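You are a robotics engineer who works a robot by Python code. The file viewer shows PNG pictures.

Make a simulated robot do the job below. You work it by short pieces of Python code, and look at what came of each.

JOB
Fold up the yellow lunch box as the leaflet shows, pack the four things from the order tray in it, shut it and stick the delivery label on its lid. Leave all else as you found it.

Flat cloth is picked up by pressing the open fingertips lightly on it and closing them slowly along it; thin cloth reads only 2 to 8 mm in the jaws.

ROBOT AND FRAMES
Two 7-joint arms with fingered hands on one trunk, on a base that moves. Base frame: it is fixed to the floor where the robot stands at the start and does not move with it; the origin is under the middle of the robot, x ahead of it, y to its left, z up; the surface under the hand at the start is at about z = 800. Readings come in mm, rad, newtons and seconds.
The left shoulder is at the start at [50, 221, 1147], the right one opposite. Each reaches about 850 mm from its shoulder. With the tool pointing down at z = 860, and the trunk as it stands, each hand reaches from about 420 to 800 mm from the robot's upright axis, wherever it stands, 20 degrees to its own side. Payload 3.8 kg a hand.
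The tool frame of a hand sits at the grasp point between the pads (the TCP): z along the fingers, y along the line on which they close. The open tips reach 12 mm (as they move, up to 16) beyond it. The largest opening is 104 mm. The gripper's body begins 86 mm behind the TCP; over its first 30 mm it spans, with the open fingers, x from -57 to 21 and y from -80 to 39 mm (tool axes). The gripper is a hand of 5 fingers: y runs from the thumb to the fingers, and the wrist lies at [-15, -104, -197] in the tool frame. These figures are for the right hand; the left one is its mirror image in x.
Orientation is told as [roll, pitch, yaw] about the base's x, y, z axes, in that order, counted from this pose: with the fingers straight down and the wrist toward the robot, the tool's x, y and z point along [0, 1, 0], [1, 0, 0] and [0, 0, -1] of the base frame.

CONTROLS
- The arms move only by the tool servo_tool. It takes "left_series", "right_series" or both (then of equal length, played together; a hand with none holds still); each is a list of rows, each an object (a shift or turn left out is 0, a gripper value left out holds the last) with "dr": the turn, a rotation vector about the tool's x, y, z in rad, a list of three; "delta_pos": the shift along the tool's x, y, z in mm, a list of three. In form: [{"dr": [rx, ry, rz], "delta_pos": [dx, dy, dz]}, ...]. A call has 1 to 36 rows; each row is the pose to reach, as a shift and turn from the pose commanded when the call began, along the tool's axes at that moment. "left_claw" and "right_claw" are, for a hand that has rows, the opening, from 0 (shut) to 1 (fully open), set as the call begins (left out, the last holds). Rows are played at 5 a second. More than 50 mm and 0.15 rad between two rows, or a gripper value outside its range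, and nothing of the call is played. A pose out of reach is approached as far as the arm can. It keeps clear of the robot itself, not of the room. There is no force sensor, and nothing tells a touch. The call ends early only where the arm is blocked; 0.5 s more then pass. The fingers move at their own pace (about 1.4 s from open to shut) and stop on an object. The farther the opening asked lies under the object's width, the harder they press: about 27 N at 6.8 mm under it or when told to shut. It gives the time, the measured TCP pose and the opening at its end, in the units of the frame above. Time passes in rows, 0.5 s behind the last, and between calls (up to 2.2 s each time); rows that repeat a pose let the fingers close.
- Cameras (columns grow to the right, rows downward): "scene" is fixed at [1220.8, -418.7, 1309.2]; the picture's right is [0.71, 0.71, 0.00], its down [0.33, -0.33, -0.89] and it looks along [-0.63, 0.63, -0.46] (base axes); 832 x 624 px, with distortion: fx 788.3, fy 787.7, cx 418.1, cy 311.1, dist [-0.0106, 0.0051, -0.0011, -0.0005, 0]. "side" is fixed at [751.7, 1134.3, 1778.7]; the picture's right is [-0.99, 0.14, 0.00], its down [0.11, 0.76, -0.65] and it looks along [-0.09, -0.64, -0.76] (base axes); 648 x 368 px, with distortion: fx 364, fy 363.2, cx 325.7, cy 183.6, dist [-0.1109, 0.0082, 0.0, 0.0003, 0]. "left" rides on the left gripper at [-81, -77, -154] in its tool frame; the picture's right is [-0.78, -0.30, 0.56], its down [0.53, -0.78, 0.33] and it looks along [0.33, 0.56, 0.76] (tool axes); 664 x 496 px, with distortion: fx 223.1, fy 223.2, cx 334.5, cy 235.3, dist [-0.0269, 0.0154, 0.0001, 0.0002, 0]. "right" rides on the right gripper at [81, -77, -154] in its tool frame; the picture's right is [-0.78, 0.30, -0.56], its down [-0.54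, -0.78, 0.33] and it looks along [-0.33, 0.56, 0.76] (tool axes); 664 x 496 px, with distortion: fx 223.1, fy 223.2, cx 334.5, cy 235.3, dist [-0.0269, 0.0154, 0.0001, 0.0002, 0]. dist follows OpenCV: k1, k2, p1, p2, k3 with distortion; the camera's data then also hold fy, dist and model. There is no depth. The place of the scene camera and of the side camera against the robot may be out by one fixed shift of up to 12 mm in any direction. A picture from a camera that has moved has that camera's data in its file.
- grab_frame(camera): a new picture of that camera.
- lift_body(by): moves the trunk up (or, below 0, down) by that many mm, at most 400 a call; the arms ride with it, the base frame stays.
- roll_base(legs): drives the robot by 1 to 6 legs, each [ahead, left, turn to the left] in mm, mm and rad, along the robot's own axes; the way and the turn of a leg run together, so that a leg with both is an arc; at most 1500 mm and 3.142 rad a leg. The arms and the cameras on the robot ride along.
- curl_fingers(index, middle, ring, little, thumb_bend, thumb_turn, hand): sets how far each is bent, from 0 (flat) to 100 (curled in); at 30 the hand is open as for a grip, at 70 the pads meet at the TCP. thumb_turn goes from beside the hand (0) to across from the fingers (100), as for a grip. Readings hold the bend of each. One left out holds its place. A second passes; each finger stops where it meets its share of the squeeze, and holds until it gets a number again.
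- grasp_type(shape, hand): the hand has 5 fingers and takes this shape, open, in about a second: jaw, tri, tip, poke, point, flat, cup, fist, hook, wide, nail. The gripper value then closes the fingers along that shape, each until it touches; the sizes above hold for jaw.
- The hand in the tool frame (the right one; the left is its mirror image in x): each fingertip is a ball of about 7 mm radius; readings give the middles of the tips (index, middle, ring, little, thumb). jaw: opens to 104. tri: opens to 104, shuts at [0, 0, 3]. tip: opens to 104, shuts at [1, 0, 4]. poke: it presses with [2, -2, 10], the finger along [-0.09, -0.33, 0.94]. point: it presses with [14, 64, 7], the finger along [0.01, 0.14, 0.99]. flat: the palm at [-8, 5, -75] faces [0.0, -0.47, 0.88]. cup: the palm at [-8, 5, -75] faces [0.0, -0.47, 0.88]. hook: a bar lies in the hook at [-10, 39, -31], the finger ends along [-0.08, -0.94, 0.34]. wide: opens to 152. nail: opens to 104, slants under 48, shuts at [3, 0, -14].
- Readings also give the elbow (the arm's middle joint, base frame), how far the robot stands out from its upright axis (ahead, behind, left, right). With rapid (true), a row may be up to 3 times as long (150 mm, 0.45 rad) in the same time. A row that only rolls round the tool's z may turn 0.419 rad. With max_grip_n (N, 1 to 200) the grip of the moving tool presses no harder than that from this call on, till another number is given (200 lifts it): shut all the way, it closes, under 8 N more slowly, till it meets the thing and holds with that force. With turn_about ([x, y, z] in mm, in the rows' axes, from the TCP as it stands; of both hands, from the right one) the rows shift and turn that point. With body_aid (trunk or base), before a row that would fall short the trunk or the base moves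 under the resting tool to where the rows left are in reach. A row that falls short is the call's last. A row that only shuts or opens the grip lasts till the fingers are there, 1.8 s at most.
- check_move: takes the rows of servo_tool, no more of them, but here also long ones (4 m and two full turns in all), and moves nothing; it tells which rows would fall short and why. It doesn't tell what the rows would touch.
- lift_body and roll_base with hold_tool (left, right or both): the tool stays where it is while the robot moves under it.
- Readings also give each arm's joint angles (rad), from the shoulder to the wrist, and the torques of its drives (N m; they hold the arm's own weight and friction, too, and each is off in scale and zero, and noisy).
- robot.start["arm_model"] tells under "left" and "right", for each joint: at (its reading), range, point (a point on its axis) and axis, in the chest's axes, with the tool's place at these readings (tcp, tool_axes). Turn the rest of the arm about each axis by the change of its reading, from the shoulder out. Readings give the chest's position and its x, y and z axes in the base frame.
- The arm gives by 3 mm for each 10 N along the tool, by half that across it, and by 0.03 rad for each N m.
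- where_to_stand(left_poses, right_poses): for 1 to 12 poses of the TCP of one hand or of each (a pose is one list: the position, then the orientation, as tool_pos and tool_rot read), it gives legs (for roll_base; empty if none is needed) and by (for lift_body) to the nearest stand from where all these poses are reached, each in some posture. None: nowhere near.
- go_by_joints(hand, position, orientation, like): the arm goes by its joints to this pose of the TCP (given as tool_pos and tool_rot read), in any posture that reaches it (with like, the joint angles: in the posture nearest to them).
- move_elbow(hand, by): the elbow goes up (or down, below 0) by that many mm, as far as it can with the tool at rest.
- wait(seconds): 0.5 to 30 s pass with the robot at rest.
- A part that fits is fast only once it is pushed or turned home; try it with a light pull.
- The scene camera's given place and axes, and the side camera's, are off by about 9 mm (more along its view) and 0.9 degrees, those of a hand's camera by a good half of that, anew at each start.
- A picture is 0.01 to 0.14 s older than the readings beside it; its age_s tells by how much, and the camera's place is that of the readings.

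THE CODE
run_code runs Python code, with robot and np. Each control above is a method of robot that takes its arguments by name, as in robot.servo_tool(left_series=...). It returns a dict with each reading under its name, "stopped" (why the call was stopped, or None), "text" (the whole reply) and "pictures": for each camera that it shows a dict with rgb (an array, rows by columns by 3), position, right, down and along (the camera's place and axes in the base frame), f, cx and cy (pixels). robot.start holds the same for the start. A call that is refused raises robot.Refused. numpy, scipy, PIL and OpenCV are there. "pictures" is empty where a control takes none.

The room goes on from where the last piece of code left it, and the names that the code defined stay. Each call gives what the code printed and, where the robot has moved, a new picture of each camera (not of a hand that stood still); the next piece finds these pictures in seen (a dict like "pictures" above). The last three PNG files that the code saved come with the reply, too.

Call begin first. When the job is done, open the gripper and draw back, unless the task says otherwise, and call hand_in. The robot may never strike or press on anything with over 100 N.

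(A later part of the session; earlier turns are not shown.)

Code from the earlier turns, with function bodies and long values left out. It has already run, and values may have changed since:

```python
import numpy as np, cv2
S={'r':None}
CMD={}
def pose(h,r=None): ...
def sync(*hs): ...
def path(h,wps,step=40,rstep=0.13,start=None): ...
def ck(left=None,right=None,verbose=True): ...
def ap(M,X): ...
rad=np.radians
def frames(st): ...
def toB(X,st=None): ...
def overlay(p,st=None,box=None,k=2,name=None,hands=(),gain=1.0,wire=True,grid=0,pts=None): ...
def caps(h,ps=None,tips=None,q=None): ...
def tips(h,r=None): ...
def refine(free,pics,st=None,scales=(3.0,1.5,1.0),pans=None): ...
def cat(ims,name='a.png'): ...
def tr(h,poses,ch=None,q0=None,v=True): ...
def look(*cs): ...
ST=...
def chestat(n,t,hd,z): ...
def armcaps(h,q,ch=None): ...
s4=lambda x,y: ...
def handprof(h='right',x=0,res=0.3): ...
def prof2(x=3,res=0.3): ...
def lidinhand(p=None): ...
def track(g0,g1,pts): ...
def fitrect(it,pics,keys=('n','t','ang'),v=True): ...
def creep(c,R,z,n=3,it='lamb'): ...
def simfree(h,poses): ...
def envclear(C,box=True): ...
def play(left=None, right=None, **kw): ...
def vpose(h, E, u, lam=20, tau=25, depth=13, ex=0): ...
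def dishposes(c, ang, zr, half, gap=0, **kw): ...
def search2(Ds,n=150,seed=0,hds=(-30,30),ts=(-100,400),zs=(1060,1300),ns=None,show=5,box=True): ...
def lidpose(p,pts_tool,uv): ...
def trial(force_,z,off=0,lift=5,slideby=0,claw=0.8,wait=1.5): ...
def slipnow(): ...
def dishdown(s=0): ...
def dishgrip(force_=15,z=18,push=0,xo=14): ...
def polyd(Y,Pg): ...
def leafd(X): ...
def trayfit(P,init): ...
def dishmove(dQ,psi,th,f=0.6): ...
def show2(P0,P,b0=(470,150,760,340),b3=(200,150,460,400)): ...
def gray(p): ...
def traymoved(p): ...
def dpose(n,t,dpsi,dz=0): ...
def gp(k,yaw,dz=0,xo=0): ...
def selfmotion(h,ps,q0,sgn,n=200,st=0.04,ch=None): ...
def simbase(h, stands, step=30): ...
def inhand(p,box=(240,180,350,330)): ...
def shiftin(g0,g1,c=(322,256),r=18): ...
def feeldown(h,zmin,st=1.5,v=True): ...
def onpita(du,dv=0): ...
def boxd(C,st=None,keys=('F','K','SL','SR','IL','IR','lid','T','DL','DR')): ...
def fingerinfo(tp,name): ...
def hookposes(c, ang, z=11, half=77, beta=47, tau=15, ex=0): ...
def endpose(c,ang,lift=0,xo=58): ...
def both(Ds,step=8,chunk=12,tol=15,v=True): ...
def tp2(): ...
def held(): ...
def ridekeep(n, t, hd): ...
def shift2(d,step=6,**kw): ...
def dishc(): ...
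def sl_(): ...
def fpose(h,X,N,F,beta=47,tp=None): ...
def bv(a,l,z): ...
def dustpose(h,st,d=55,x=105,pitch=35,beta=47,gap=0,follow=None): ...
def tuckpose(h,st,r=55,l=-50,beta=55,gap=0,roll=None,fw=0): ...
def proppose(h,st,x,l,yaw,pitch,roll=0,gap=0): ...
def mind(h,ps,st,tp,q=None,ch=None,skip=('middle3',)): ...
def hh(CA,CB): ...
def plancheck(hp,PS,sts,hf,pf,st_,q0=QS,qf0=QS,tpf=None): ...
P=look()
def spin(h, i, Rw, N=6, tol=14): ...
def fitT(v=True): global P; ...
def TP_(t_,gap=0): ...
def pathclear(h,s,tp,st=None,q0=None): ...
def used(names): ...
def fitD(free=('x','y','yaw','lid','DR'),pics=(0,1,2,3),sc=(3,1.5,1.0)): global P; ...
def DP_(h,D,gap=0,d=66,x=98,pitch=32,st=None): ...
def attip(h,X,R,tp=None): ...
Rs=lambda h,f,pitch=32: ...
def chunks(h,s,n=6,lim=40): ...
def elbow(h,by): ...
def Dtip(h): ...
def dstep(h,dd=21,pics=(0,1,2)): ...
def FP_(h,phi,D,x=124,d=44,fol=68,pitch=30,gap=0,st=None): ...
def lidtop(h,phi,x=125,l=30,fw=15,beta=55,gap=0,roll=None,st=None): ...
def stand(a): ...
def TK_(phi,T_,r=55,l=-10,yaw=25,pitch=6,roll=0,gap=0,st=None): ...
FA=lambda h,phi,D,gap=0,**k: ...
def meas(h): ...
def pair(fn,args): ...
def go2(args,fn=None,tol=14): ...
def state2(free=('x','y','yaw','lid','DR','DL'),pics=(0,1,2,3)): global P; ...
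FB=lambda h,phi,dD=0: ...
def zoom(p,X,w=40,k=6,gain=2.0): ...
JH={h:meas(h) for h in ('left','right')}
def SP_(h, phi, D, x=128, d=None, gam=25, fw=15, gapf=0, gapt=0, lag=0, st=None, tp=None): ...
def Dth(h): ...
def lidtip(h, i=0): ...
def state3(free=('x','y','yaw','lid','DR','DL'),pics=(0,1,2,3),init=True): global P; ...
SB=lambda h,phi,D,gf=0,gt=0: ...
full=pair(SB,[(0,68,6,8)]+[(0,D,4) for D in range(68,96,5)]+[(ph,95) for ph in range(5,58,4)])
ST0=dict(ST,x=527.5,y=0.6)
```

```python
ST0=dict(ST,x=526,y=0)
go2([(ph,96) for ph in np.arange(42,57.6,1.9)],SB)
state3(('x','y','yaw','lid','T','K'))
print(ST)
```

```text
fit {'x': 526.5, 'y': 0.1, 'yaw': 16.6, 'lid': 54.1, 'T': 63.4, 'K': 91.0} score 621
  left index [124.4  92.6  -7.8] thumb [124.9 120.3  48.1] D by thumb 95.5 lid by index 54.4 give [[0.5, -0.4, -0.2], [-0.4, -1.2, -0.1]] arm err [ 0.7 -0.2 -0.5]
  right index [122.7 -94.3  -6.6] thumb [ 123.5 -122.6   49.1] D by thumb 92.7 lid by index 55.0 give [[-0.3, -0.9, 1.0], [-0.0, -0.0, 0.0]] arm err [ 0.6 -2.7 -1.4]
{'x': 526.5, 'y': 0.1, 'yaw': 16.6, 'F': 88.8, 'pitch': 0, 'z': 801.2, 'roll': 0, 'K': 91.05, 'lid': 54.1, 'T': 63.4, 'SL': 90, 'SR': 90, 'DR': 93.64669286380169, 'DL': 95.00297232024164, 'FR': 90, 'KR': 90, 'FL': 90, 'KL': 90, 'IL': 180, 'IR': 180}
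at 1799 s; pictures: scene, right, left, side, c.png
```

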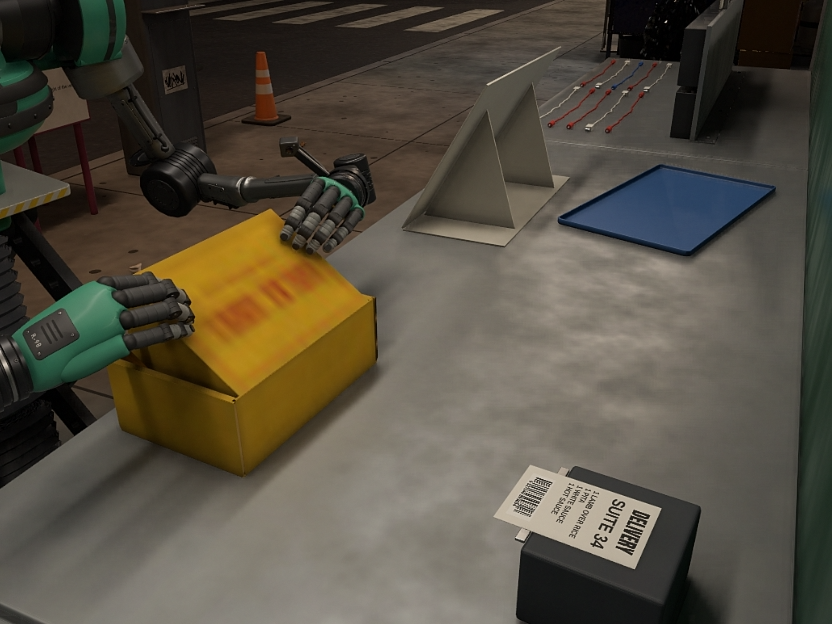

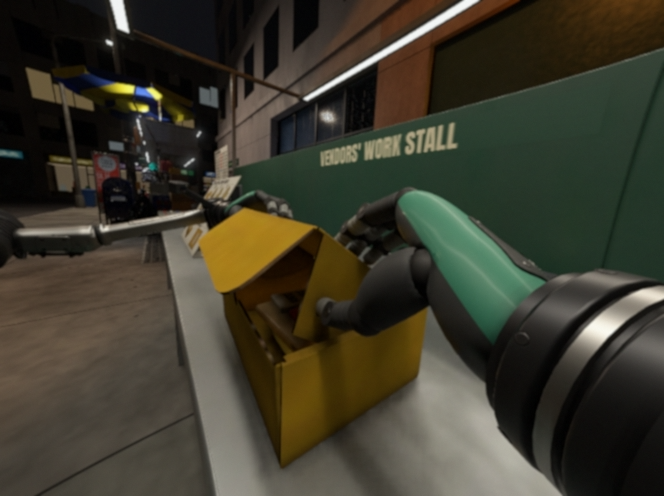

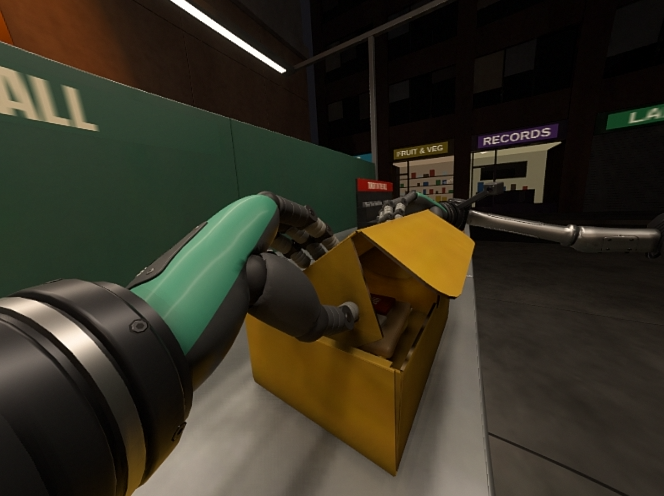

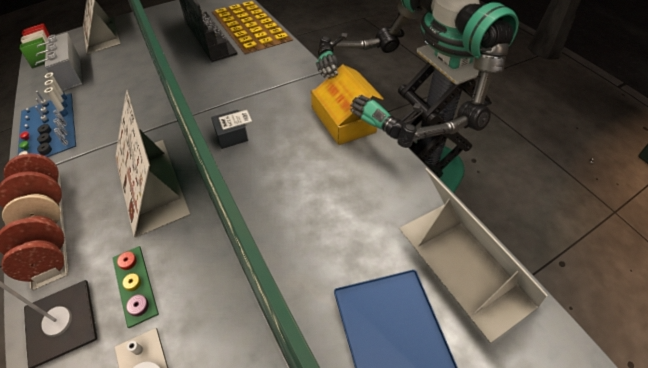

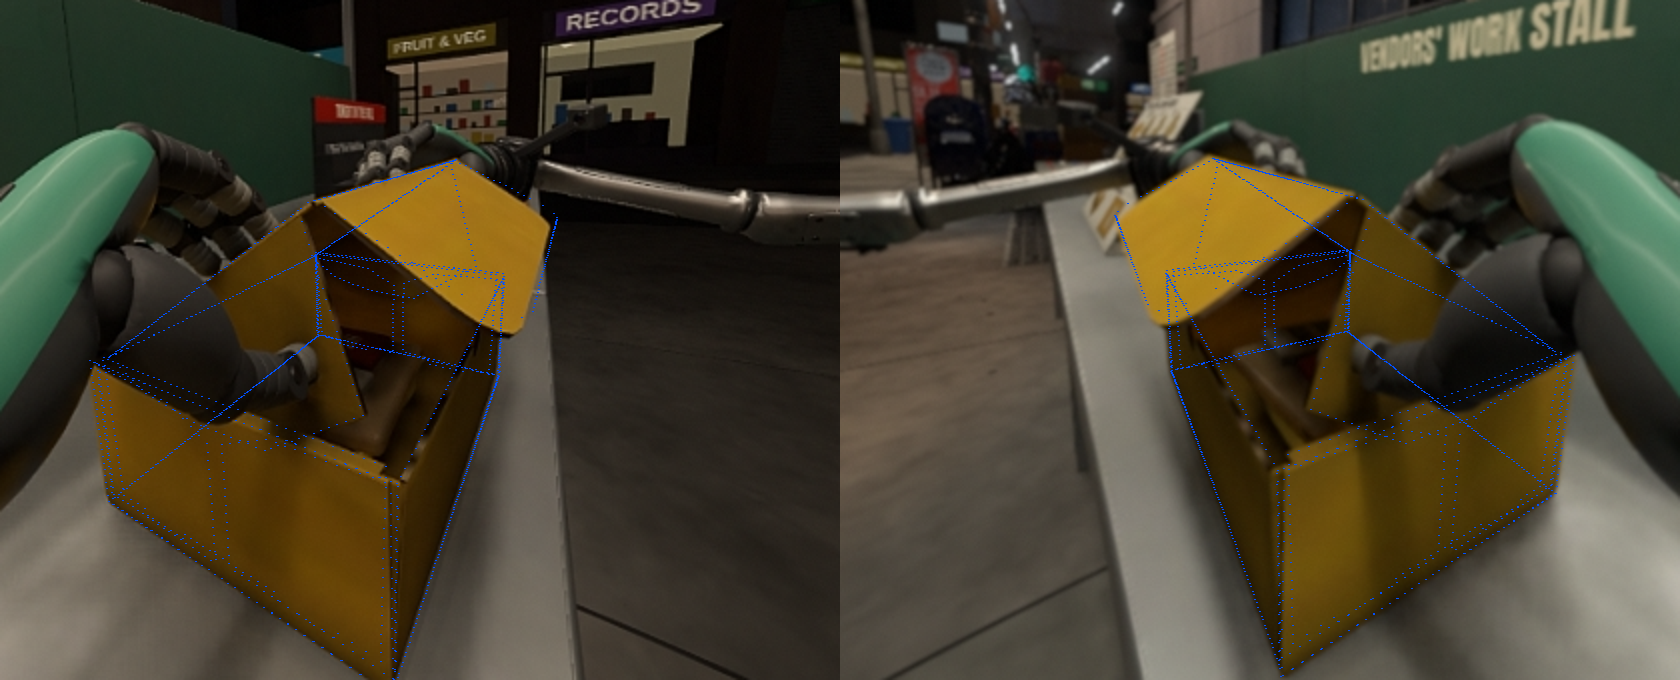

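```python
ST.update(T=66,K=90.5,lid=54.6)
def jawtips(h,claw):
    t=JH[h].copy(); dy=(claw-0.45)*104/2; t[:4,1]+=dy; t[4,1]-=dy; return t
def TS_(h,phi,T_,l,claw=0.55,gam=25,fw=40,gapf=0,gapt=0,st=None,lag=0):
    st=st or ST; tp=jawtips(h,claw); sg=1 if h=='left' else -1
    M=frames(dict(st,lid=phi))['lid']; Mo=frames(dict(st,lid=phi-lag))['lid']
    ex,out=Mo[:3,0],-Mo[:3,2]; inw=-sg*Mo[:3,1]
    i2=inw*np.cos(rad(fw))-ex*np.sin(rad(fw))
    zz=i2*np.cos(rad(gam))-out*np.sin(rad(gam)); yy=i2*np.sin(rad(gam))+out*np.cos(rad(gam))
    R=np.array([np.cross(yy,zz),yy,zz]).T
    q=(tp-tp[4])@R.T@M[:3,:3]
    dd=-8.4-gapf-q[:4,2].max()
    xx=163.4+(8.4+gapt+dd*np.cos(rad(T_)))/np.sin(rad(T_))
    return ap(M,[xx,l,dd])-R@tp[4],R
seq=[(55,66),(55,80),(55,92),(55,105),(60,106),(66,106)]
for gam,fw,l in ((25,15,-70),(25,30,-50),(25,40,-30),(35,40,-20),(35,50,0),(15,40,-30)):
    ps_=[TS_('right',ph,T_,l,gam=gam,fw=fw) for ph,T_ in seq]; tp=jawtips('right',0.55)
    Ml=frames(dict(ST,lid=55))['lid']
    print(gam,fw,l,(((ps_[3][0]+tp@ps_[3][1].T)-Ml[:3,3])@Ml[:3,:3]).round(0).tolist())
    print('     ',[mind('right',p_,dict(ST,lid=ph,T=T_,DR=89),tp,skip=('index3','middle3','ring3','thumb3')) for p_,(ph,T_) in zip(ps_,seq)],boxd(caps('right',ps_[-1],tp),ST,('F',)))
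    for a in (-510,-560,-600):
        n_,t_=stand(a); ch=chestat(n_,t_,ST['yaw']-21.2,1190)
        W,M_,Q=tr('right',ps_,ch,S['r']['right_joint angles'],v=False)
        print('      ',a,round(W,1),round(M_,2),Q[0].round(1).tolist(),Q[-1].round(1).tolist(),envclear(caps('right',ps_[-1],tp)+armcaps('right',Q[-1],ch),False)['table'])
```

```text
25 15 -70 [[155.0, -38.0, -9.0], [139.0, -41.0, -8.0], [123.0, -50.0, -12.0], [111.0, -63.0, -18.0], [157.0, -70.0, 58.0]]
      [(7.5, 'T', 'thumb2'), (8.1, 'T', 'thumb2'), (8.1, 'T', 'thumb2'), (7.5, 'T', 'thumb2'), (7.5, 'T', 'thumb2'), (4.1, 'F', 'thumb2')] {'F': (2.2, 'thumb3')}
       -510 0.0 0.54 [0.1, 0.3, -0.0, 2.0, 1.8, -1.1, -0.6] [0.1, 0.3, -0.0, 1.7, 1.9, -1.2, -1.0] (73, 'wristj')
       -560 0.0 0.64 [0.3, 0.3, -0.1, 1.8, 1.8, -1.1, -0.6] [0.3, 0.2, -0.1, 1.5, 1.8, -1.2, -1.0] (73, 'wristj')
       -600 0.0 0.61 [0.4, 0.3, -0.1, 1.6, 1.8, -1.2, -0.7] [0.4, 0.2, -0.1, 1.4, 1.8, -1.2, -1.1] (73, 'wristj')
25 30 -50 [[146.0, -19.0, -9.0], [132.0, -27.0, -8.0], [119.0, -39.0, -12.0], [111.0, -55.0, -18.0], [157.0, -50.0, 58.0]]
      [(9.4, 'lid', 'little3'), (9.4, 'lid', 'little3'), (9.4, 'lid', 'little3'), (9.4, 'lid', 'little3'), (9.4, 'lid', 'little3'), (8.1, 'F', 'thumb2')] {'F': (2.2, 'thumb3')}
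       -510 0.0 0.32 [-0.0, 0.4, -0.1, 2.2, 1.4, -0.9, -0.4] [-0.0, 0.3, -0.1, 2.0, 1.6, -0.8, -0.9] (100, 'wristj')
       -560 0.0 0.5 [0.2, 0.4, -0.1, 2.0, 1.4, -0.9, -0.4] [0.2, 0.3, -0.2, 1.8, 1.7, -0.8, -0.9] (100, 'wristj')
       -600 0.0 0.65 [0.3, 0.3, -0.2, 1.9, 1.5, -0.9, -0.4] [0.3, 0.3, -0.2, 1.6, 1.7, -0.8, -0.9] (100, 'wristj')
25 40 -30 [[141.0, -2.0, -9.0], [128.0, -11.0, -8.0], [117.0, -26.0, -12.0], [113.0, -43.0, -18.0], [157.0, -30.0, 58.0]]
      [(9.4, 'lid', 'little3'), (9.4, 'lid', 'little3'), (9.4, 'lid', 'little3'), (9.4, 'lid', 'little3'), (9.1, 'lid', 'palm'), (9.1, 'lid', 'palm')] {'F': (2.2, 'thumb3')}
       -510 0.0 0.21 [-0.0, 0.4, -0.2, 2.3, 1.0, -0.8, -0.1] [0.0, 0.6, -0.4, 2.1, 1.3, -0.4, -0.5] (121, 'wristj')
       -560 0.0 0.38 [0.2, 0.4, -0.2, 2.1, 1.0, -0.8, -0.1] [0.2, 0.5, -0.4, 1.9, 1.4, -0.5, -0.6] (121, 'wristj')
       -600 0.0 0.52 [0.3, 0.4, -0.3, 2.0, 1.1, -0.8, -0.1] [0.3, 0.4, -0.4, 1.8, 1.4, -0.5, -0.7] (121, 'wristj')
35 40 -20 [[136.0, 17.0, -9.0], [123.0, 7.0, -8.0], [112.0, -7.0, -12.0], [106.0, -23.0, -20.0], [158.0, -20.0, 51.0]]
      [(11.7, 'lid', 'little3'), (11.4, 'T', 'index2'), (11.4, 'lid', 'index2'), (11.4, 'lid', 'index2'), (11.4, 'lid', 'index2'), (11.4, 'lid', 'index2')] {'F': (9.0, 'thumb3')}
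       -510 0.0 0.27 [0.2, 0.5, -0.3, 2.2, 0.9, -0.9, 0.1] [0.2, 0.6, -0.4, 2.1, 1.0, -0.6, -0.1] (150, 'wristj')
       -560 0.0 0.45 [0.4, 0.4, -0.3, 2.1, 1.0, -0.9, 0.1] [0.3, 0.5, -0.5, 1.9, 1.1, -0.6, -0.2] (150, 'wristj')
       -600 0.0 0.61 [0.5, 0.4, -0.4, 1.9, 1.1, -0.9, 0.0] [0.4, 0.5, -0.5, 1.8, 1.2, -0.6, -0.3] (150, 'wristj')
35 50 0 [[130.0, 32.0, -9.0], [119.0, 21.0, -8.0], [110.0, 4.0, -12.0], [108.0, -12.0, -20.0], [158.0, -0.0, 51.0]]
      [(11.7, 'lid', 'little3'), (11.4, 'lid', 'index2'), (11.4, 'lid', 'index2'), (11.4, 'lid', 'index2'), (11.4, 'lid', 'index2'), (11.4, 'lid', 'index2')] {'F': (9.0, 'thumb3')}
       -510 0.0 0.2 [0.2, 0.3, -0.4, 2.3, 0.5, -1.1, 0.3] [0.2, 0.5, -0.5, 2.2, 0.5, -0.6, 0.3] (166, 'wristj')
       -560 0.0 0.38 [0.4, 0.3, -0.4, 2.1, 0.6, -1.0, 0.3] [0.3, 0.5, -0.5, 2.0, 0.6, -0.6, 0.2] (166, 'wristj')
       -600 0.0 0.53 [0.5, 0.3, -0.4, 2.0, 0.7, -1.0, 0.3] [0.4, 0.4, -0.6, 1.9, 0.7, -0.6, 0.2] (166, 'wristj')
15 40 -30 [[148.0, -11.0, -9.0], [135.0, -20.0, -8.0], [124.0, -36.0, -11.0], [120.0, -53.0, -15.0], [155.0, -30.0, 62.0]]
      [(6.9, 'T', 'little3'), (6.4, 'lid', 'little2'), (6.4, 'lid', 'little2'), (2.1, 'lid', 'palm'), (1.3, 'lid', 'palm'), (1.3, 'lid', 'palm')] {'F': (-2.3, 'thumb3')}
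       -510 0.0 0.19 [-0.2, 0.3, -0.2, 2.3, 1.1, -0.6, -0.3] [-0.1, 0.3, -0.2, 2.1, 1.8, -0.4, -1.1] (94, 'wristj')
       -560 0.0 0.35 [-0.0, 0.3, -0.2, 2.2, 1.1, -0.6, -0.3] [0.0, 0.3, -0.2, 1.9, 1.7, -0.5, -1.1] (94, 'wristj')
       -600 0.0 0.48 [0.1, 0.3, -0.2, 2.0, 1.2, -0.6, -0.3] [0.2, 0.2, -0.2, 1.8, 1.7, -0.5, -1.1] (94, 'wristj')
at 1799 s; pictures: none, as the robot has not moved
```

```python
Ml=frames(ST)['lid']; out=-Ml[:3,2]
pr,Rr_=CMD['right']; pl_,Rl_=CMD['left']
sR=[(pr+bv(0,-3,0)+out*2,Rr_),(pr+bv(0,-7,0)+out*5,Rr_),(pr+bv(0,-14,0)+out*8,Rr_),(pr+bv(0,-30,0)+out*10,Rr_),(pr+bv(0,-55,0)+out*10,Rr_)]
sL=[(pl_+bv(0,3,0),Rl_),(pl_+bv(0,6,0),Rl_)]+[(pl_+bv(0,7,0),Rl_)]*3
assert ck(left=sL,right=sR); play(left=sL,right=sR,quiet=True,tol=14)
sync('right')
play(right=[CMD['right']]*3,rc=0.62,quiet=True)
JR=meas('right'); print(JR.round(1).tolist(),jawtips('right',0.62).round(1).tolist())
ST['DR']=ST['DL']=88
P=look(); refine(['x','y','yaw','lid','T'],P,scales=(3,1.5,1.0))
Ml=frames(ST)['lid']; print(((tips('left')-Ml[:3,3])@Ml[:3,:3]).round(1).tolist())
cat([overlay(P[2],ST,(200,130,620,470),2),overlay(P[3],ST,(60,130,480,470),2)],'c.png')
```

```text
[[6.4, 38.9, 4.7], [-10.9, 38.3, 3.7], [-27.8, 40.4, -0.8], [-43.3, 41.8, -11.7], [0.6, -39.4, 3.2]] [[6.0, 39.1, 3.7], [-9.9, 39.2, 4.5], [-27.9, 40.4, -0.7], [-42.2, 41.8, -12.2], [-0.3, -41.5, 3.0]]
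fit {'x': 525.5, 'y': -0.4, 'yaw': 16.6, 'lid': 54.4, 'T': 67.6} score 625
[[124.6, 99.8, -6.8], [107.1, 104.4, -6.9], [93.6, 110.8, -9.6], [81.6, 124.9, -17.0], [124.4, 127.0, 48.1]]
at 1802 s; pictures: scene, right, left, side, c.png
```

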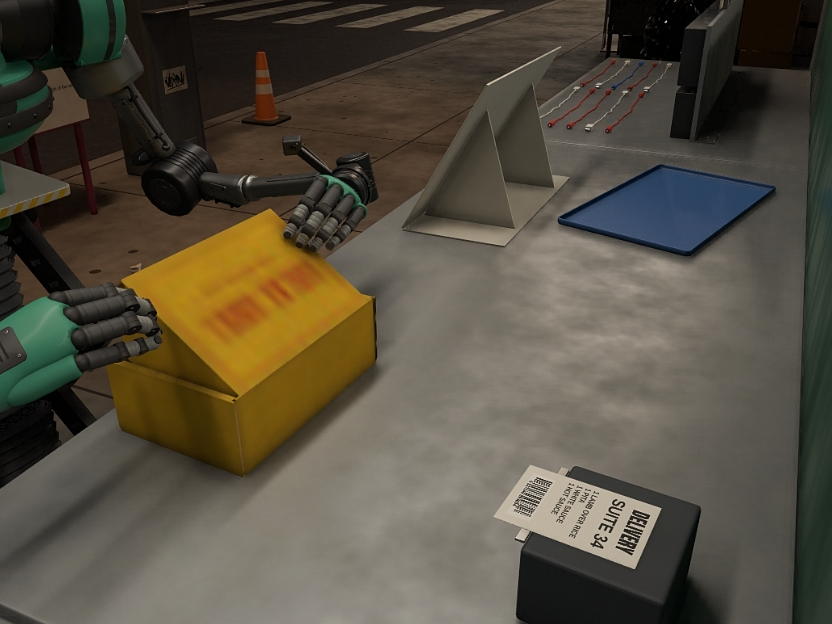

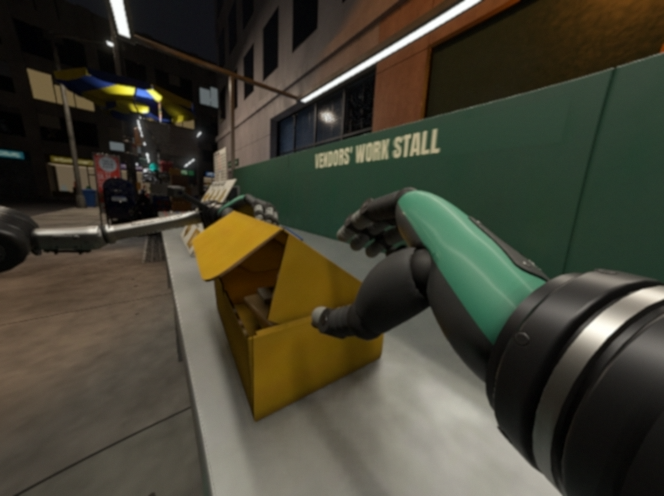

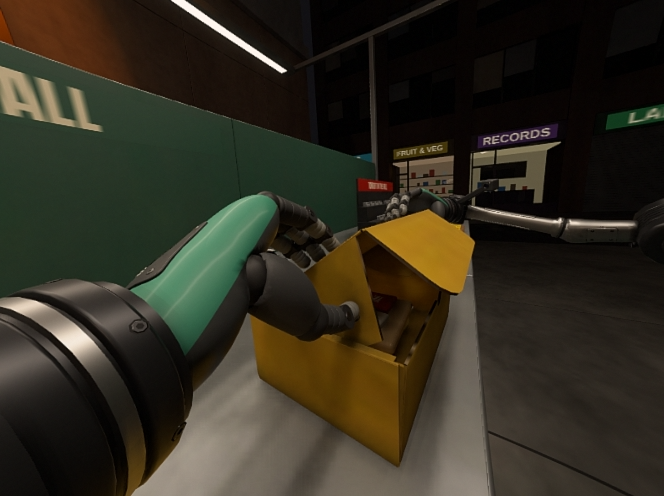

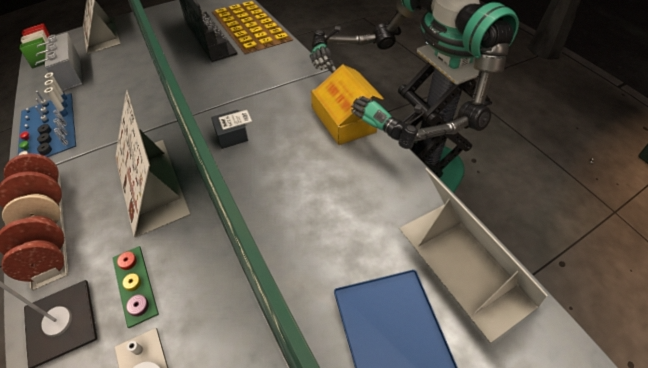

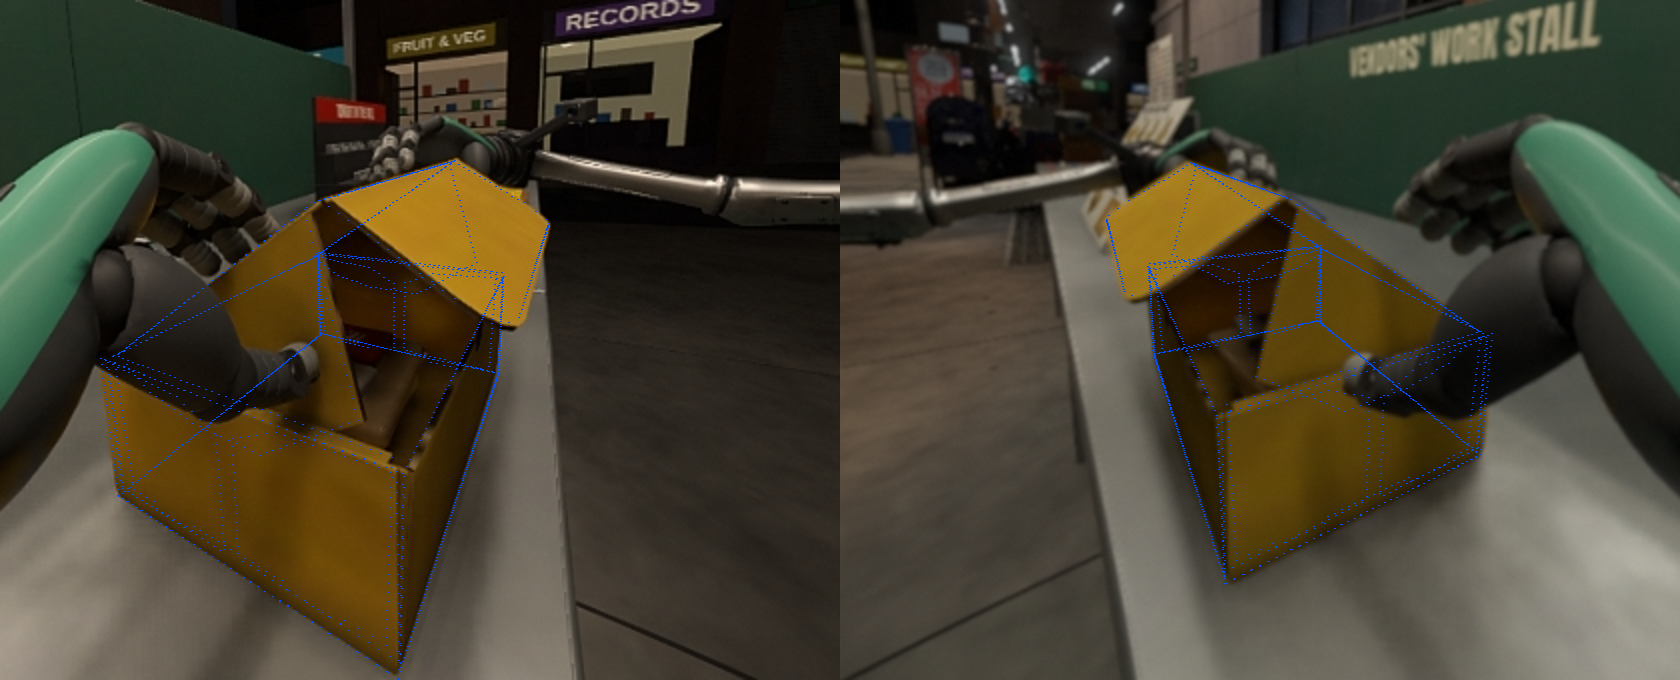

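```python
JH['right']=JR.copy(); JH['right'][:4,1]-=0.17*52; JH['right'][4,1]+=0.17*52   # so that jawtips(0.62) is the measured shape
TQ=lambda phi,T_,gf=0,gt=0,l=-12,st=None: TS_('right',phi,T_,l,claw=0.62,gam=35,fw=45,gapf=gf,gapt=gt,st=st)
phi=ST['lid']
s=path('right',[TS_('right',phi,67,-175,claw=0.62,gam=30,fw=25,gapf=12,gapt=18),TQ(phi,67,12,18,-110),TQ(phi,67,10,14,-40),TQ(phi,67,8,12)],20,0.08)
print(pathclear('right',s,JR),len(s))
rest=[TQ(phi,T_,4) for T_ in range(67,106,5)]+[TQ(ph,106) for ph in (56,60,64,68)]
print(ck(right=s),ck(right=s+rest))
Ml=frames(ST)['lid']; p_,R_=TQ(phi,106); print((((p_+JR@R_.T)-Ml[:3,3])@Ml[:3,:3]).round(0).tolist())
for ph in (60,62,64,66,68):
    st=dict(ST,lid=ph,T=106); print(ph,toB(ap(frames(st)['T'],[79.6,0,0])).round(1),boxd(caps('right',TQ(ph,106),JR),st,('F',)))
print(toB(ap(frames(ST)['F'],[86.5,0,0])))
```

```text
right ik [0.01, 0.0, 10.0] box (9.4, 'T', 'middle3', 15) {'leaf': (514, 'index3'), 'table': (120, 'wristj'), 'wall': (558, 'little3'), 'printer': (373, 'little3')}
9.4 16
True True
[[128.0, 25.0, -8.0], [116.0, 12.0, -8.0], [106.0, -2.0, -13.0], [101.0, -19.0, -20.0], [156.0, -12.0, 55.0]]
60 [-77.1   0.   90.8] {'F': (22.1, 'thumb3')}
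62 [-77.1   0.   85.1] {'F': (16.3, 'thumb3')}
64 [-76.9   0.   79.5] {'F': (10.6, 'thumb3')}
66 [-76.5   0.   73.9] {'F': (5.0, 'thumb3')}
68 [-75.9   0.   68.3] {'F': (-0.3, 'thumb3')}
[-86.3  -0.   87.7]
at 1802 s; pictures: scene, side
```

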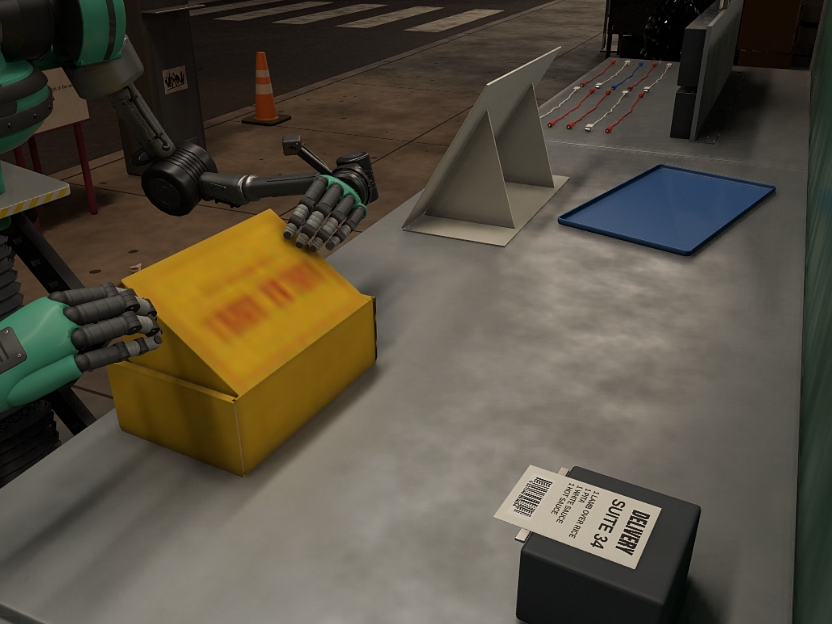

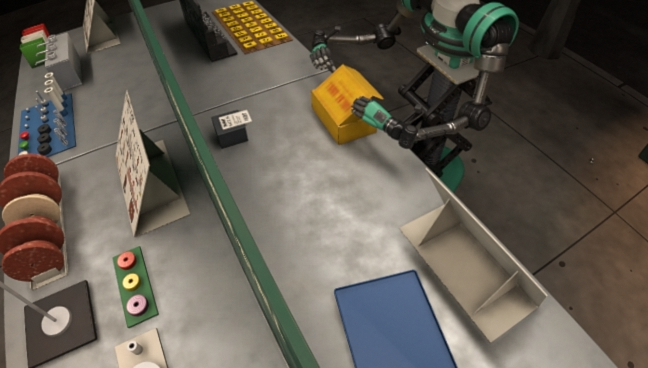

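```python
chunks('right',s,8)
def Tth():
    Ml=frames(ST)['lid']; q=(tips('right')[4]-Ml[:3,3])@Ml[:3,:3]; u=q[0]-163.4; v=q[2]
    return float(np.degrees(np.arctan2(v,u)+np.arcsin(8.4/np.hypot(u,v))))
def state4(free=('x','y','yaw','lid','T'),pics=(0,1,2),init=True):
    global P
    if init: ST['T']=max(67,Tth())
    P=look(); refine(list(free),[P[i] for i in pics],scales=(3,1.5,1.0))
    Ml=frames(ST)['lid']
    for h in ('left','right'):
        q=(tips(h)-Ml[:3,3])@Ml[:3,:3]
        print(' ',h,'index',q[0].round(1),'middle',q[1].round(1),'thumb',q[4].round(1),'arm err',(toB(pose(h)[0])-toB(CMD[h][0])).round(1))
    print('  T by thumb %.1f'%Tth(),'tip',toB(ap(frames(ST)['T'],[79.6,0,0])).round(1),'give',(meas('right')-JR)[[0,4]].round(1).tolist())
    cat([overlay(P[2],ST,(200,130,620,470),2),overlay(P[3],ST,(100,130,520,470),2)],'c.png')
s=path('right',[TQ(phi,67,6,3)],4,0.05)+[TQ(phi,T_,5) for T_ in np.arange(68,90.1,2.75)]
assert ck(right=s); play(right=s,quiet=True,tol=14)
state4()
```

```text
0 [-0.0, 0.6, 0.1, 2.3, 1.4, -1.0, -0.2] {'box': (16, 'middle3')}
8 [0.2, 0.4, -0.4, 2.3, 0.7, -1.0, 0.3] {'box': (6, 'middle3')}
fit {'x': 525.5, 'y': -0.4, 'yaw': 16.6, 'lid': 54.4, 'T': 88.0} score 484
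  left index [124.2  97.9  -7.4] middle [107.4 103.9  -8.3] thumb [125.2 127.6  48.7] arm err [ 0.3  0.1 -0.3]
  right index [142.6  24.1 -10.9] middle [131.2  11.  -11. ] thumb [171.8 -14.4  54.3] arm err [-0.9 -0.7 -2.4]
  T by thumb 90.0 tip [-97.9   0.  118.1] give [[-0.0, -0.0, 0.0], [-0.7, -2.5, -0.2]]
at 1809 s; pictures: scene, right, side, c.png
```

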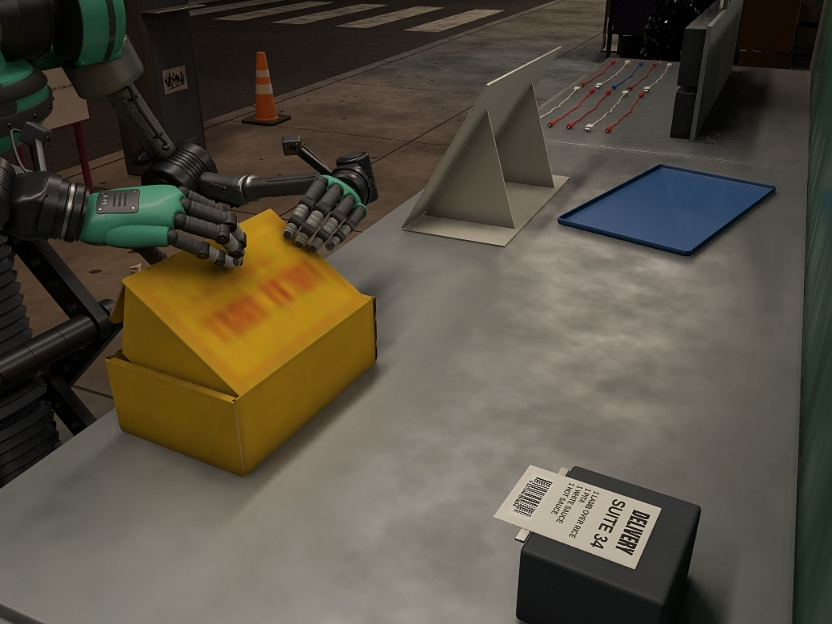

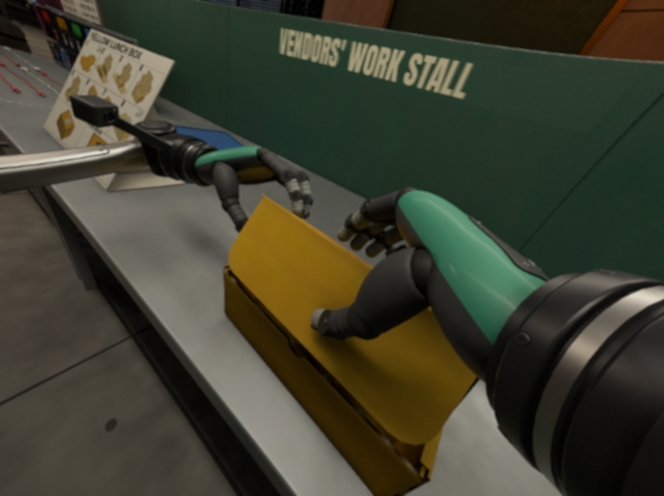

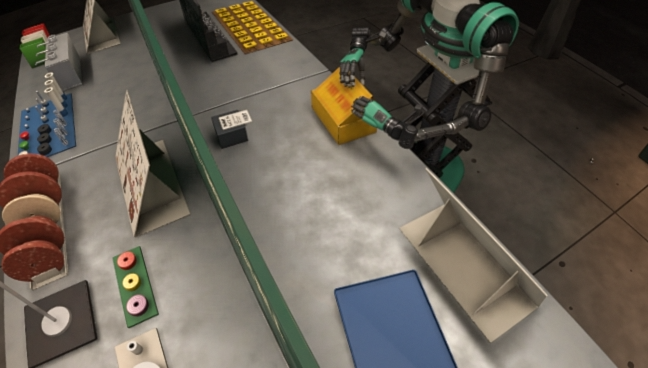

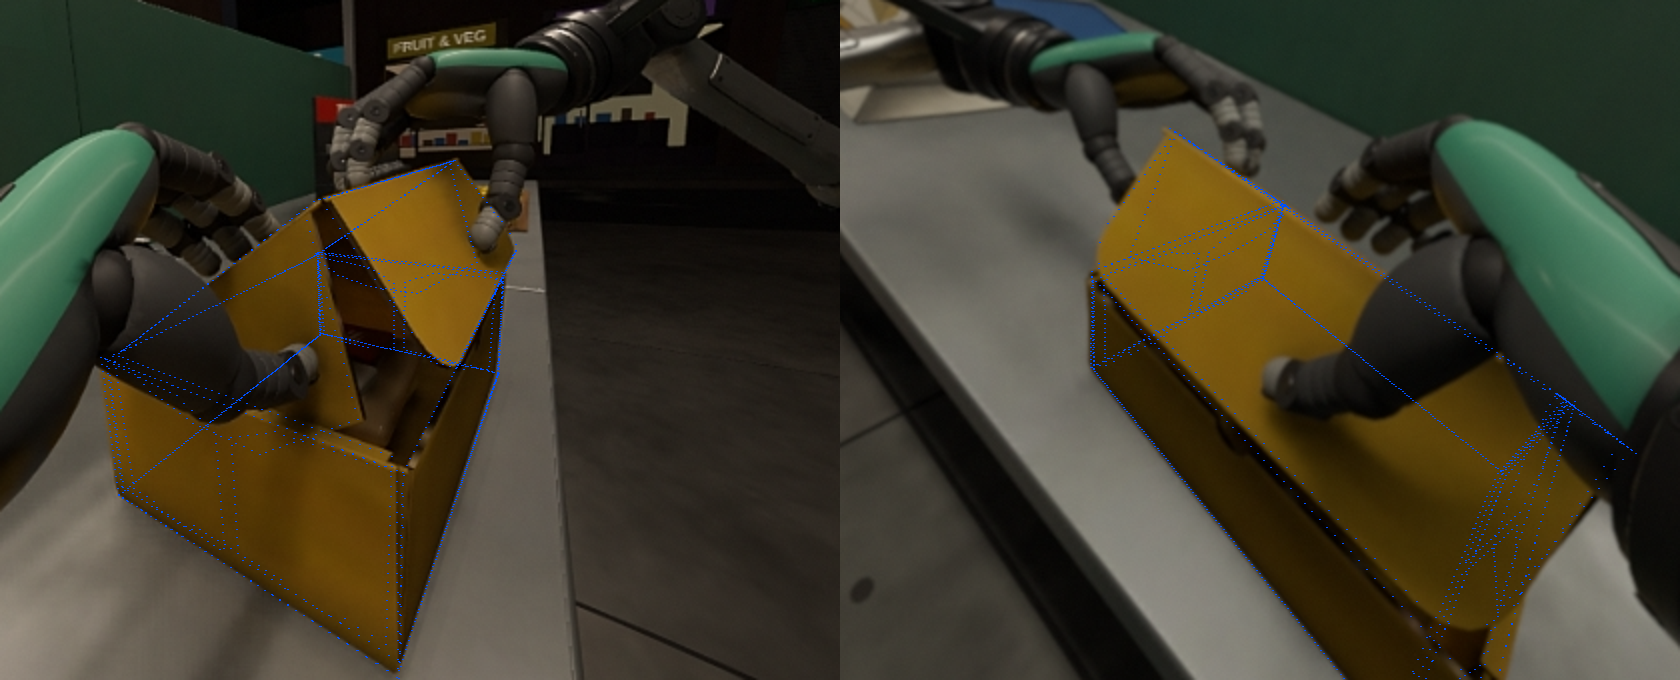

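```python
s=[TQ(phi,T_,4) for T_ in np.arange(92,108.1,2)]
assert ck(right=s); play(right=s,quiet=True,tol=14)
state4()
```

```text
fit {'x': 526.0, 'y': -0.4, 'yaw': 16.6, 'lid': 55.0, 'T': 103.3} score 470
  left index [124.7  99.8  -8.1] middle [107.9 103.9  -8.9] thumb [126.4 127.7  47.8] arm err [-0.   0.  -0.3]
  right index [129.   24.3 -11.9] middle [117.6  11.2 -11.9] thumb [158. -13.  52.] arm err [-2.1 -0.6 -0.3]
  T by thumb 105.2 tip [-79.6   0.  106. ] give [[-0.0, -0.0, 0.0], [-0.4, -0.9, 0.4]]
at 1812 s; pictures: scene, right, side, c.png
```

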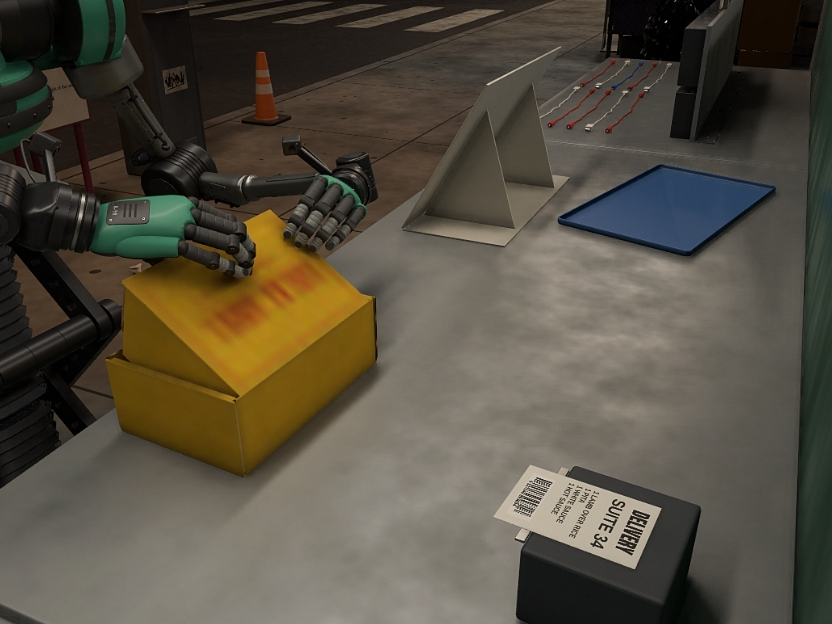

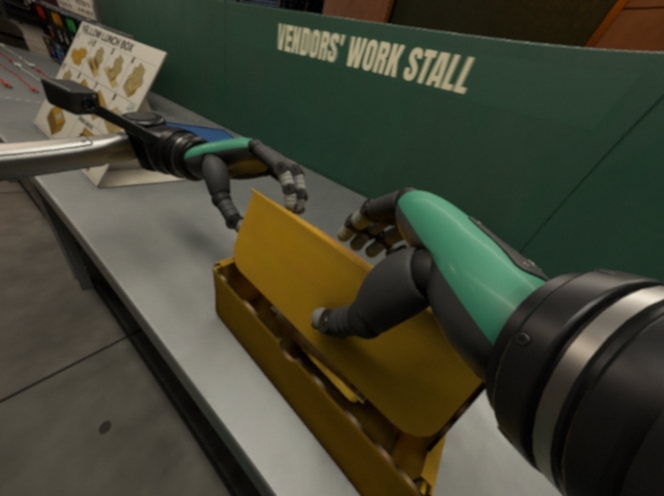

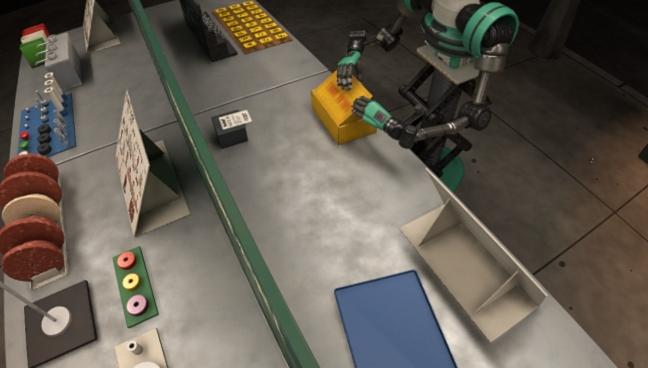

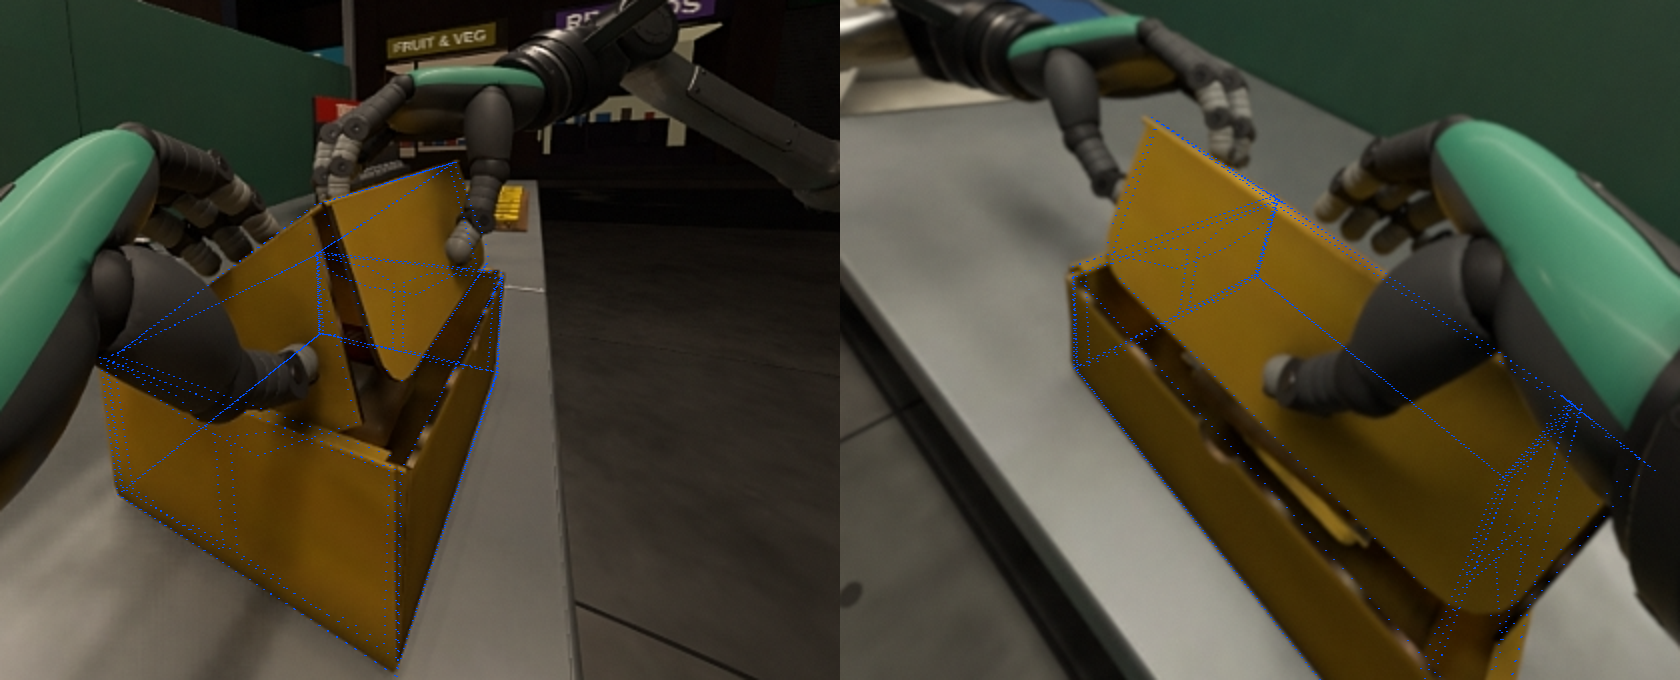

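```python
ST0=dict(ST)
s=[TQ(ph,109,gf,st=ST0) for ph,gf in ((55.5,3),(56.5,2),(58,1),(59.5,0),(61,0),(62.5,0),(64,0),(65.5,0))]
assert ck(right=s); play(right=s,quiet=True,tol=14)
ST['lid']=64.5
state4()
```

```text
fit {'x': 526.0, 'y': -0.4, 'yaw': 16.8, 'lid': 66.3, 'T': 106.1} score 487
  left index [120.3  99.9 -32.6] middle [103.8 103.9 -30.1] thumb [132.9 127.8  21.9] arm err [ 0.1  0.1 -0.3]
  right index [124.8  23.6  -7.1] middle [112.3  11.4  -8.8] thumb [154.9 -15.3  56.6] arm err [-1.3 -1.3 -2.7]
  T by thumb 106.9 tip [-76.3   0.   73.1] give [[0.0, -0.0, -0.0], [-1.0, -1.9, -1.1]]
at 1814 s; pictures: scene, right, side, c.png
```

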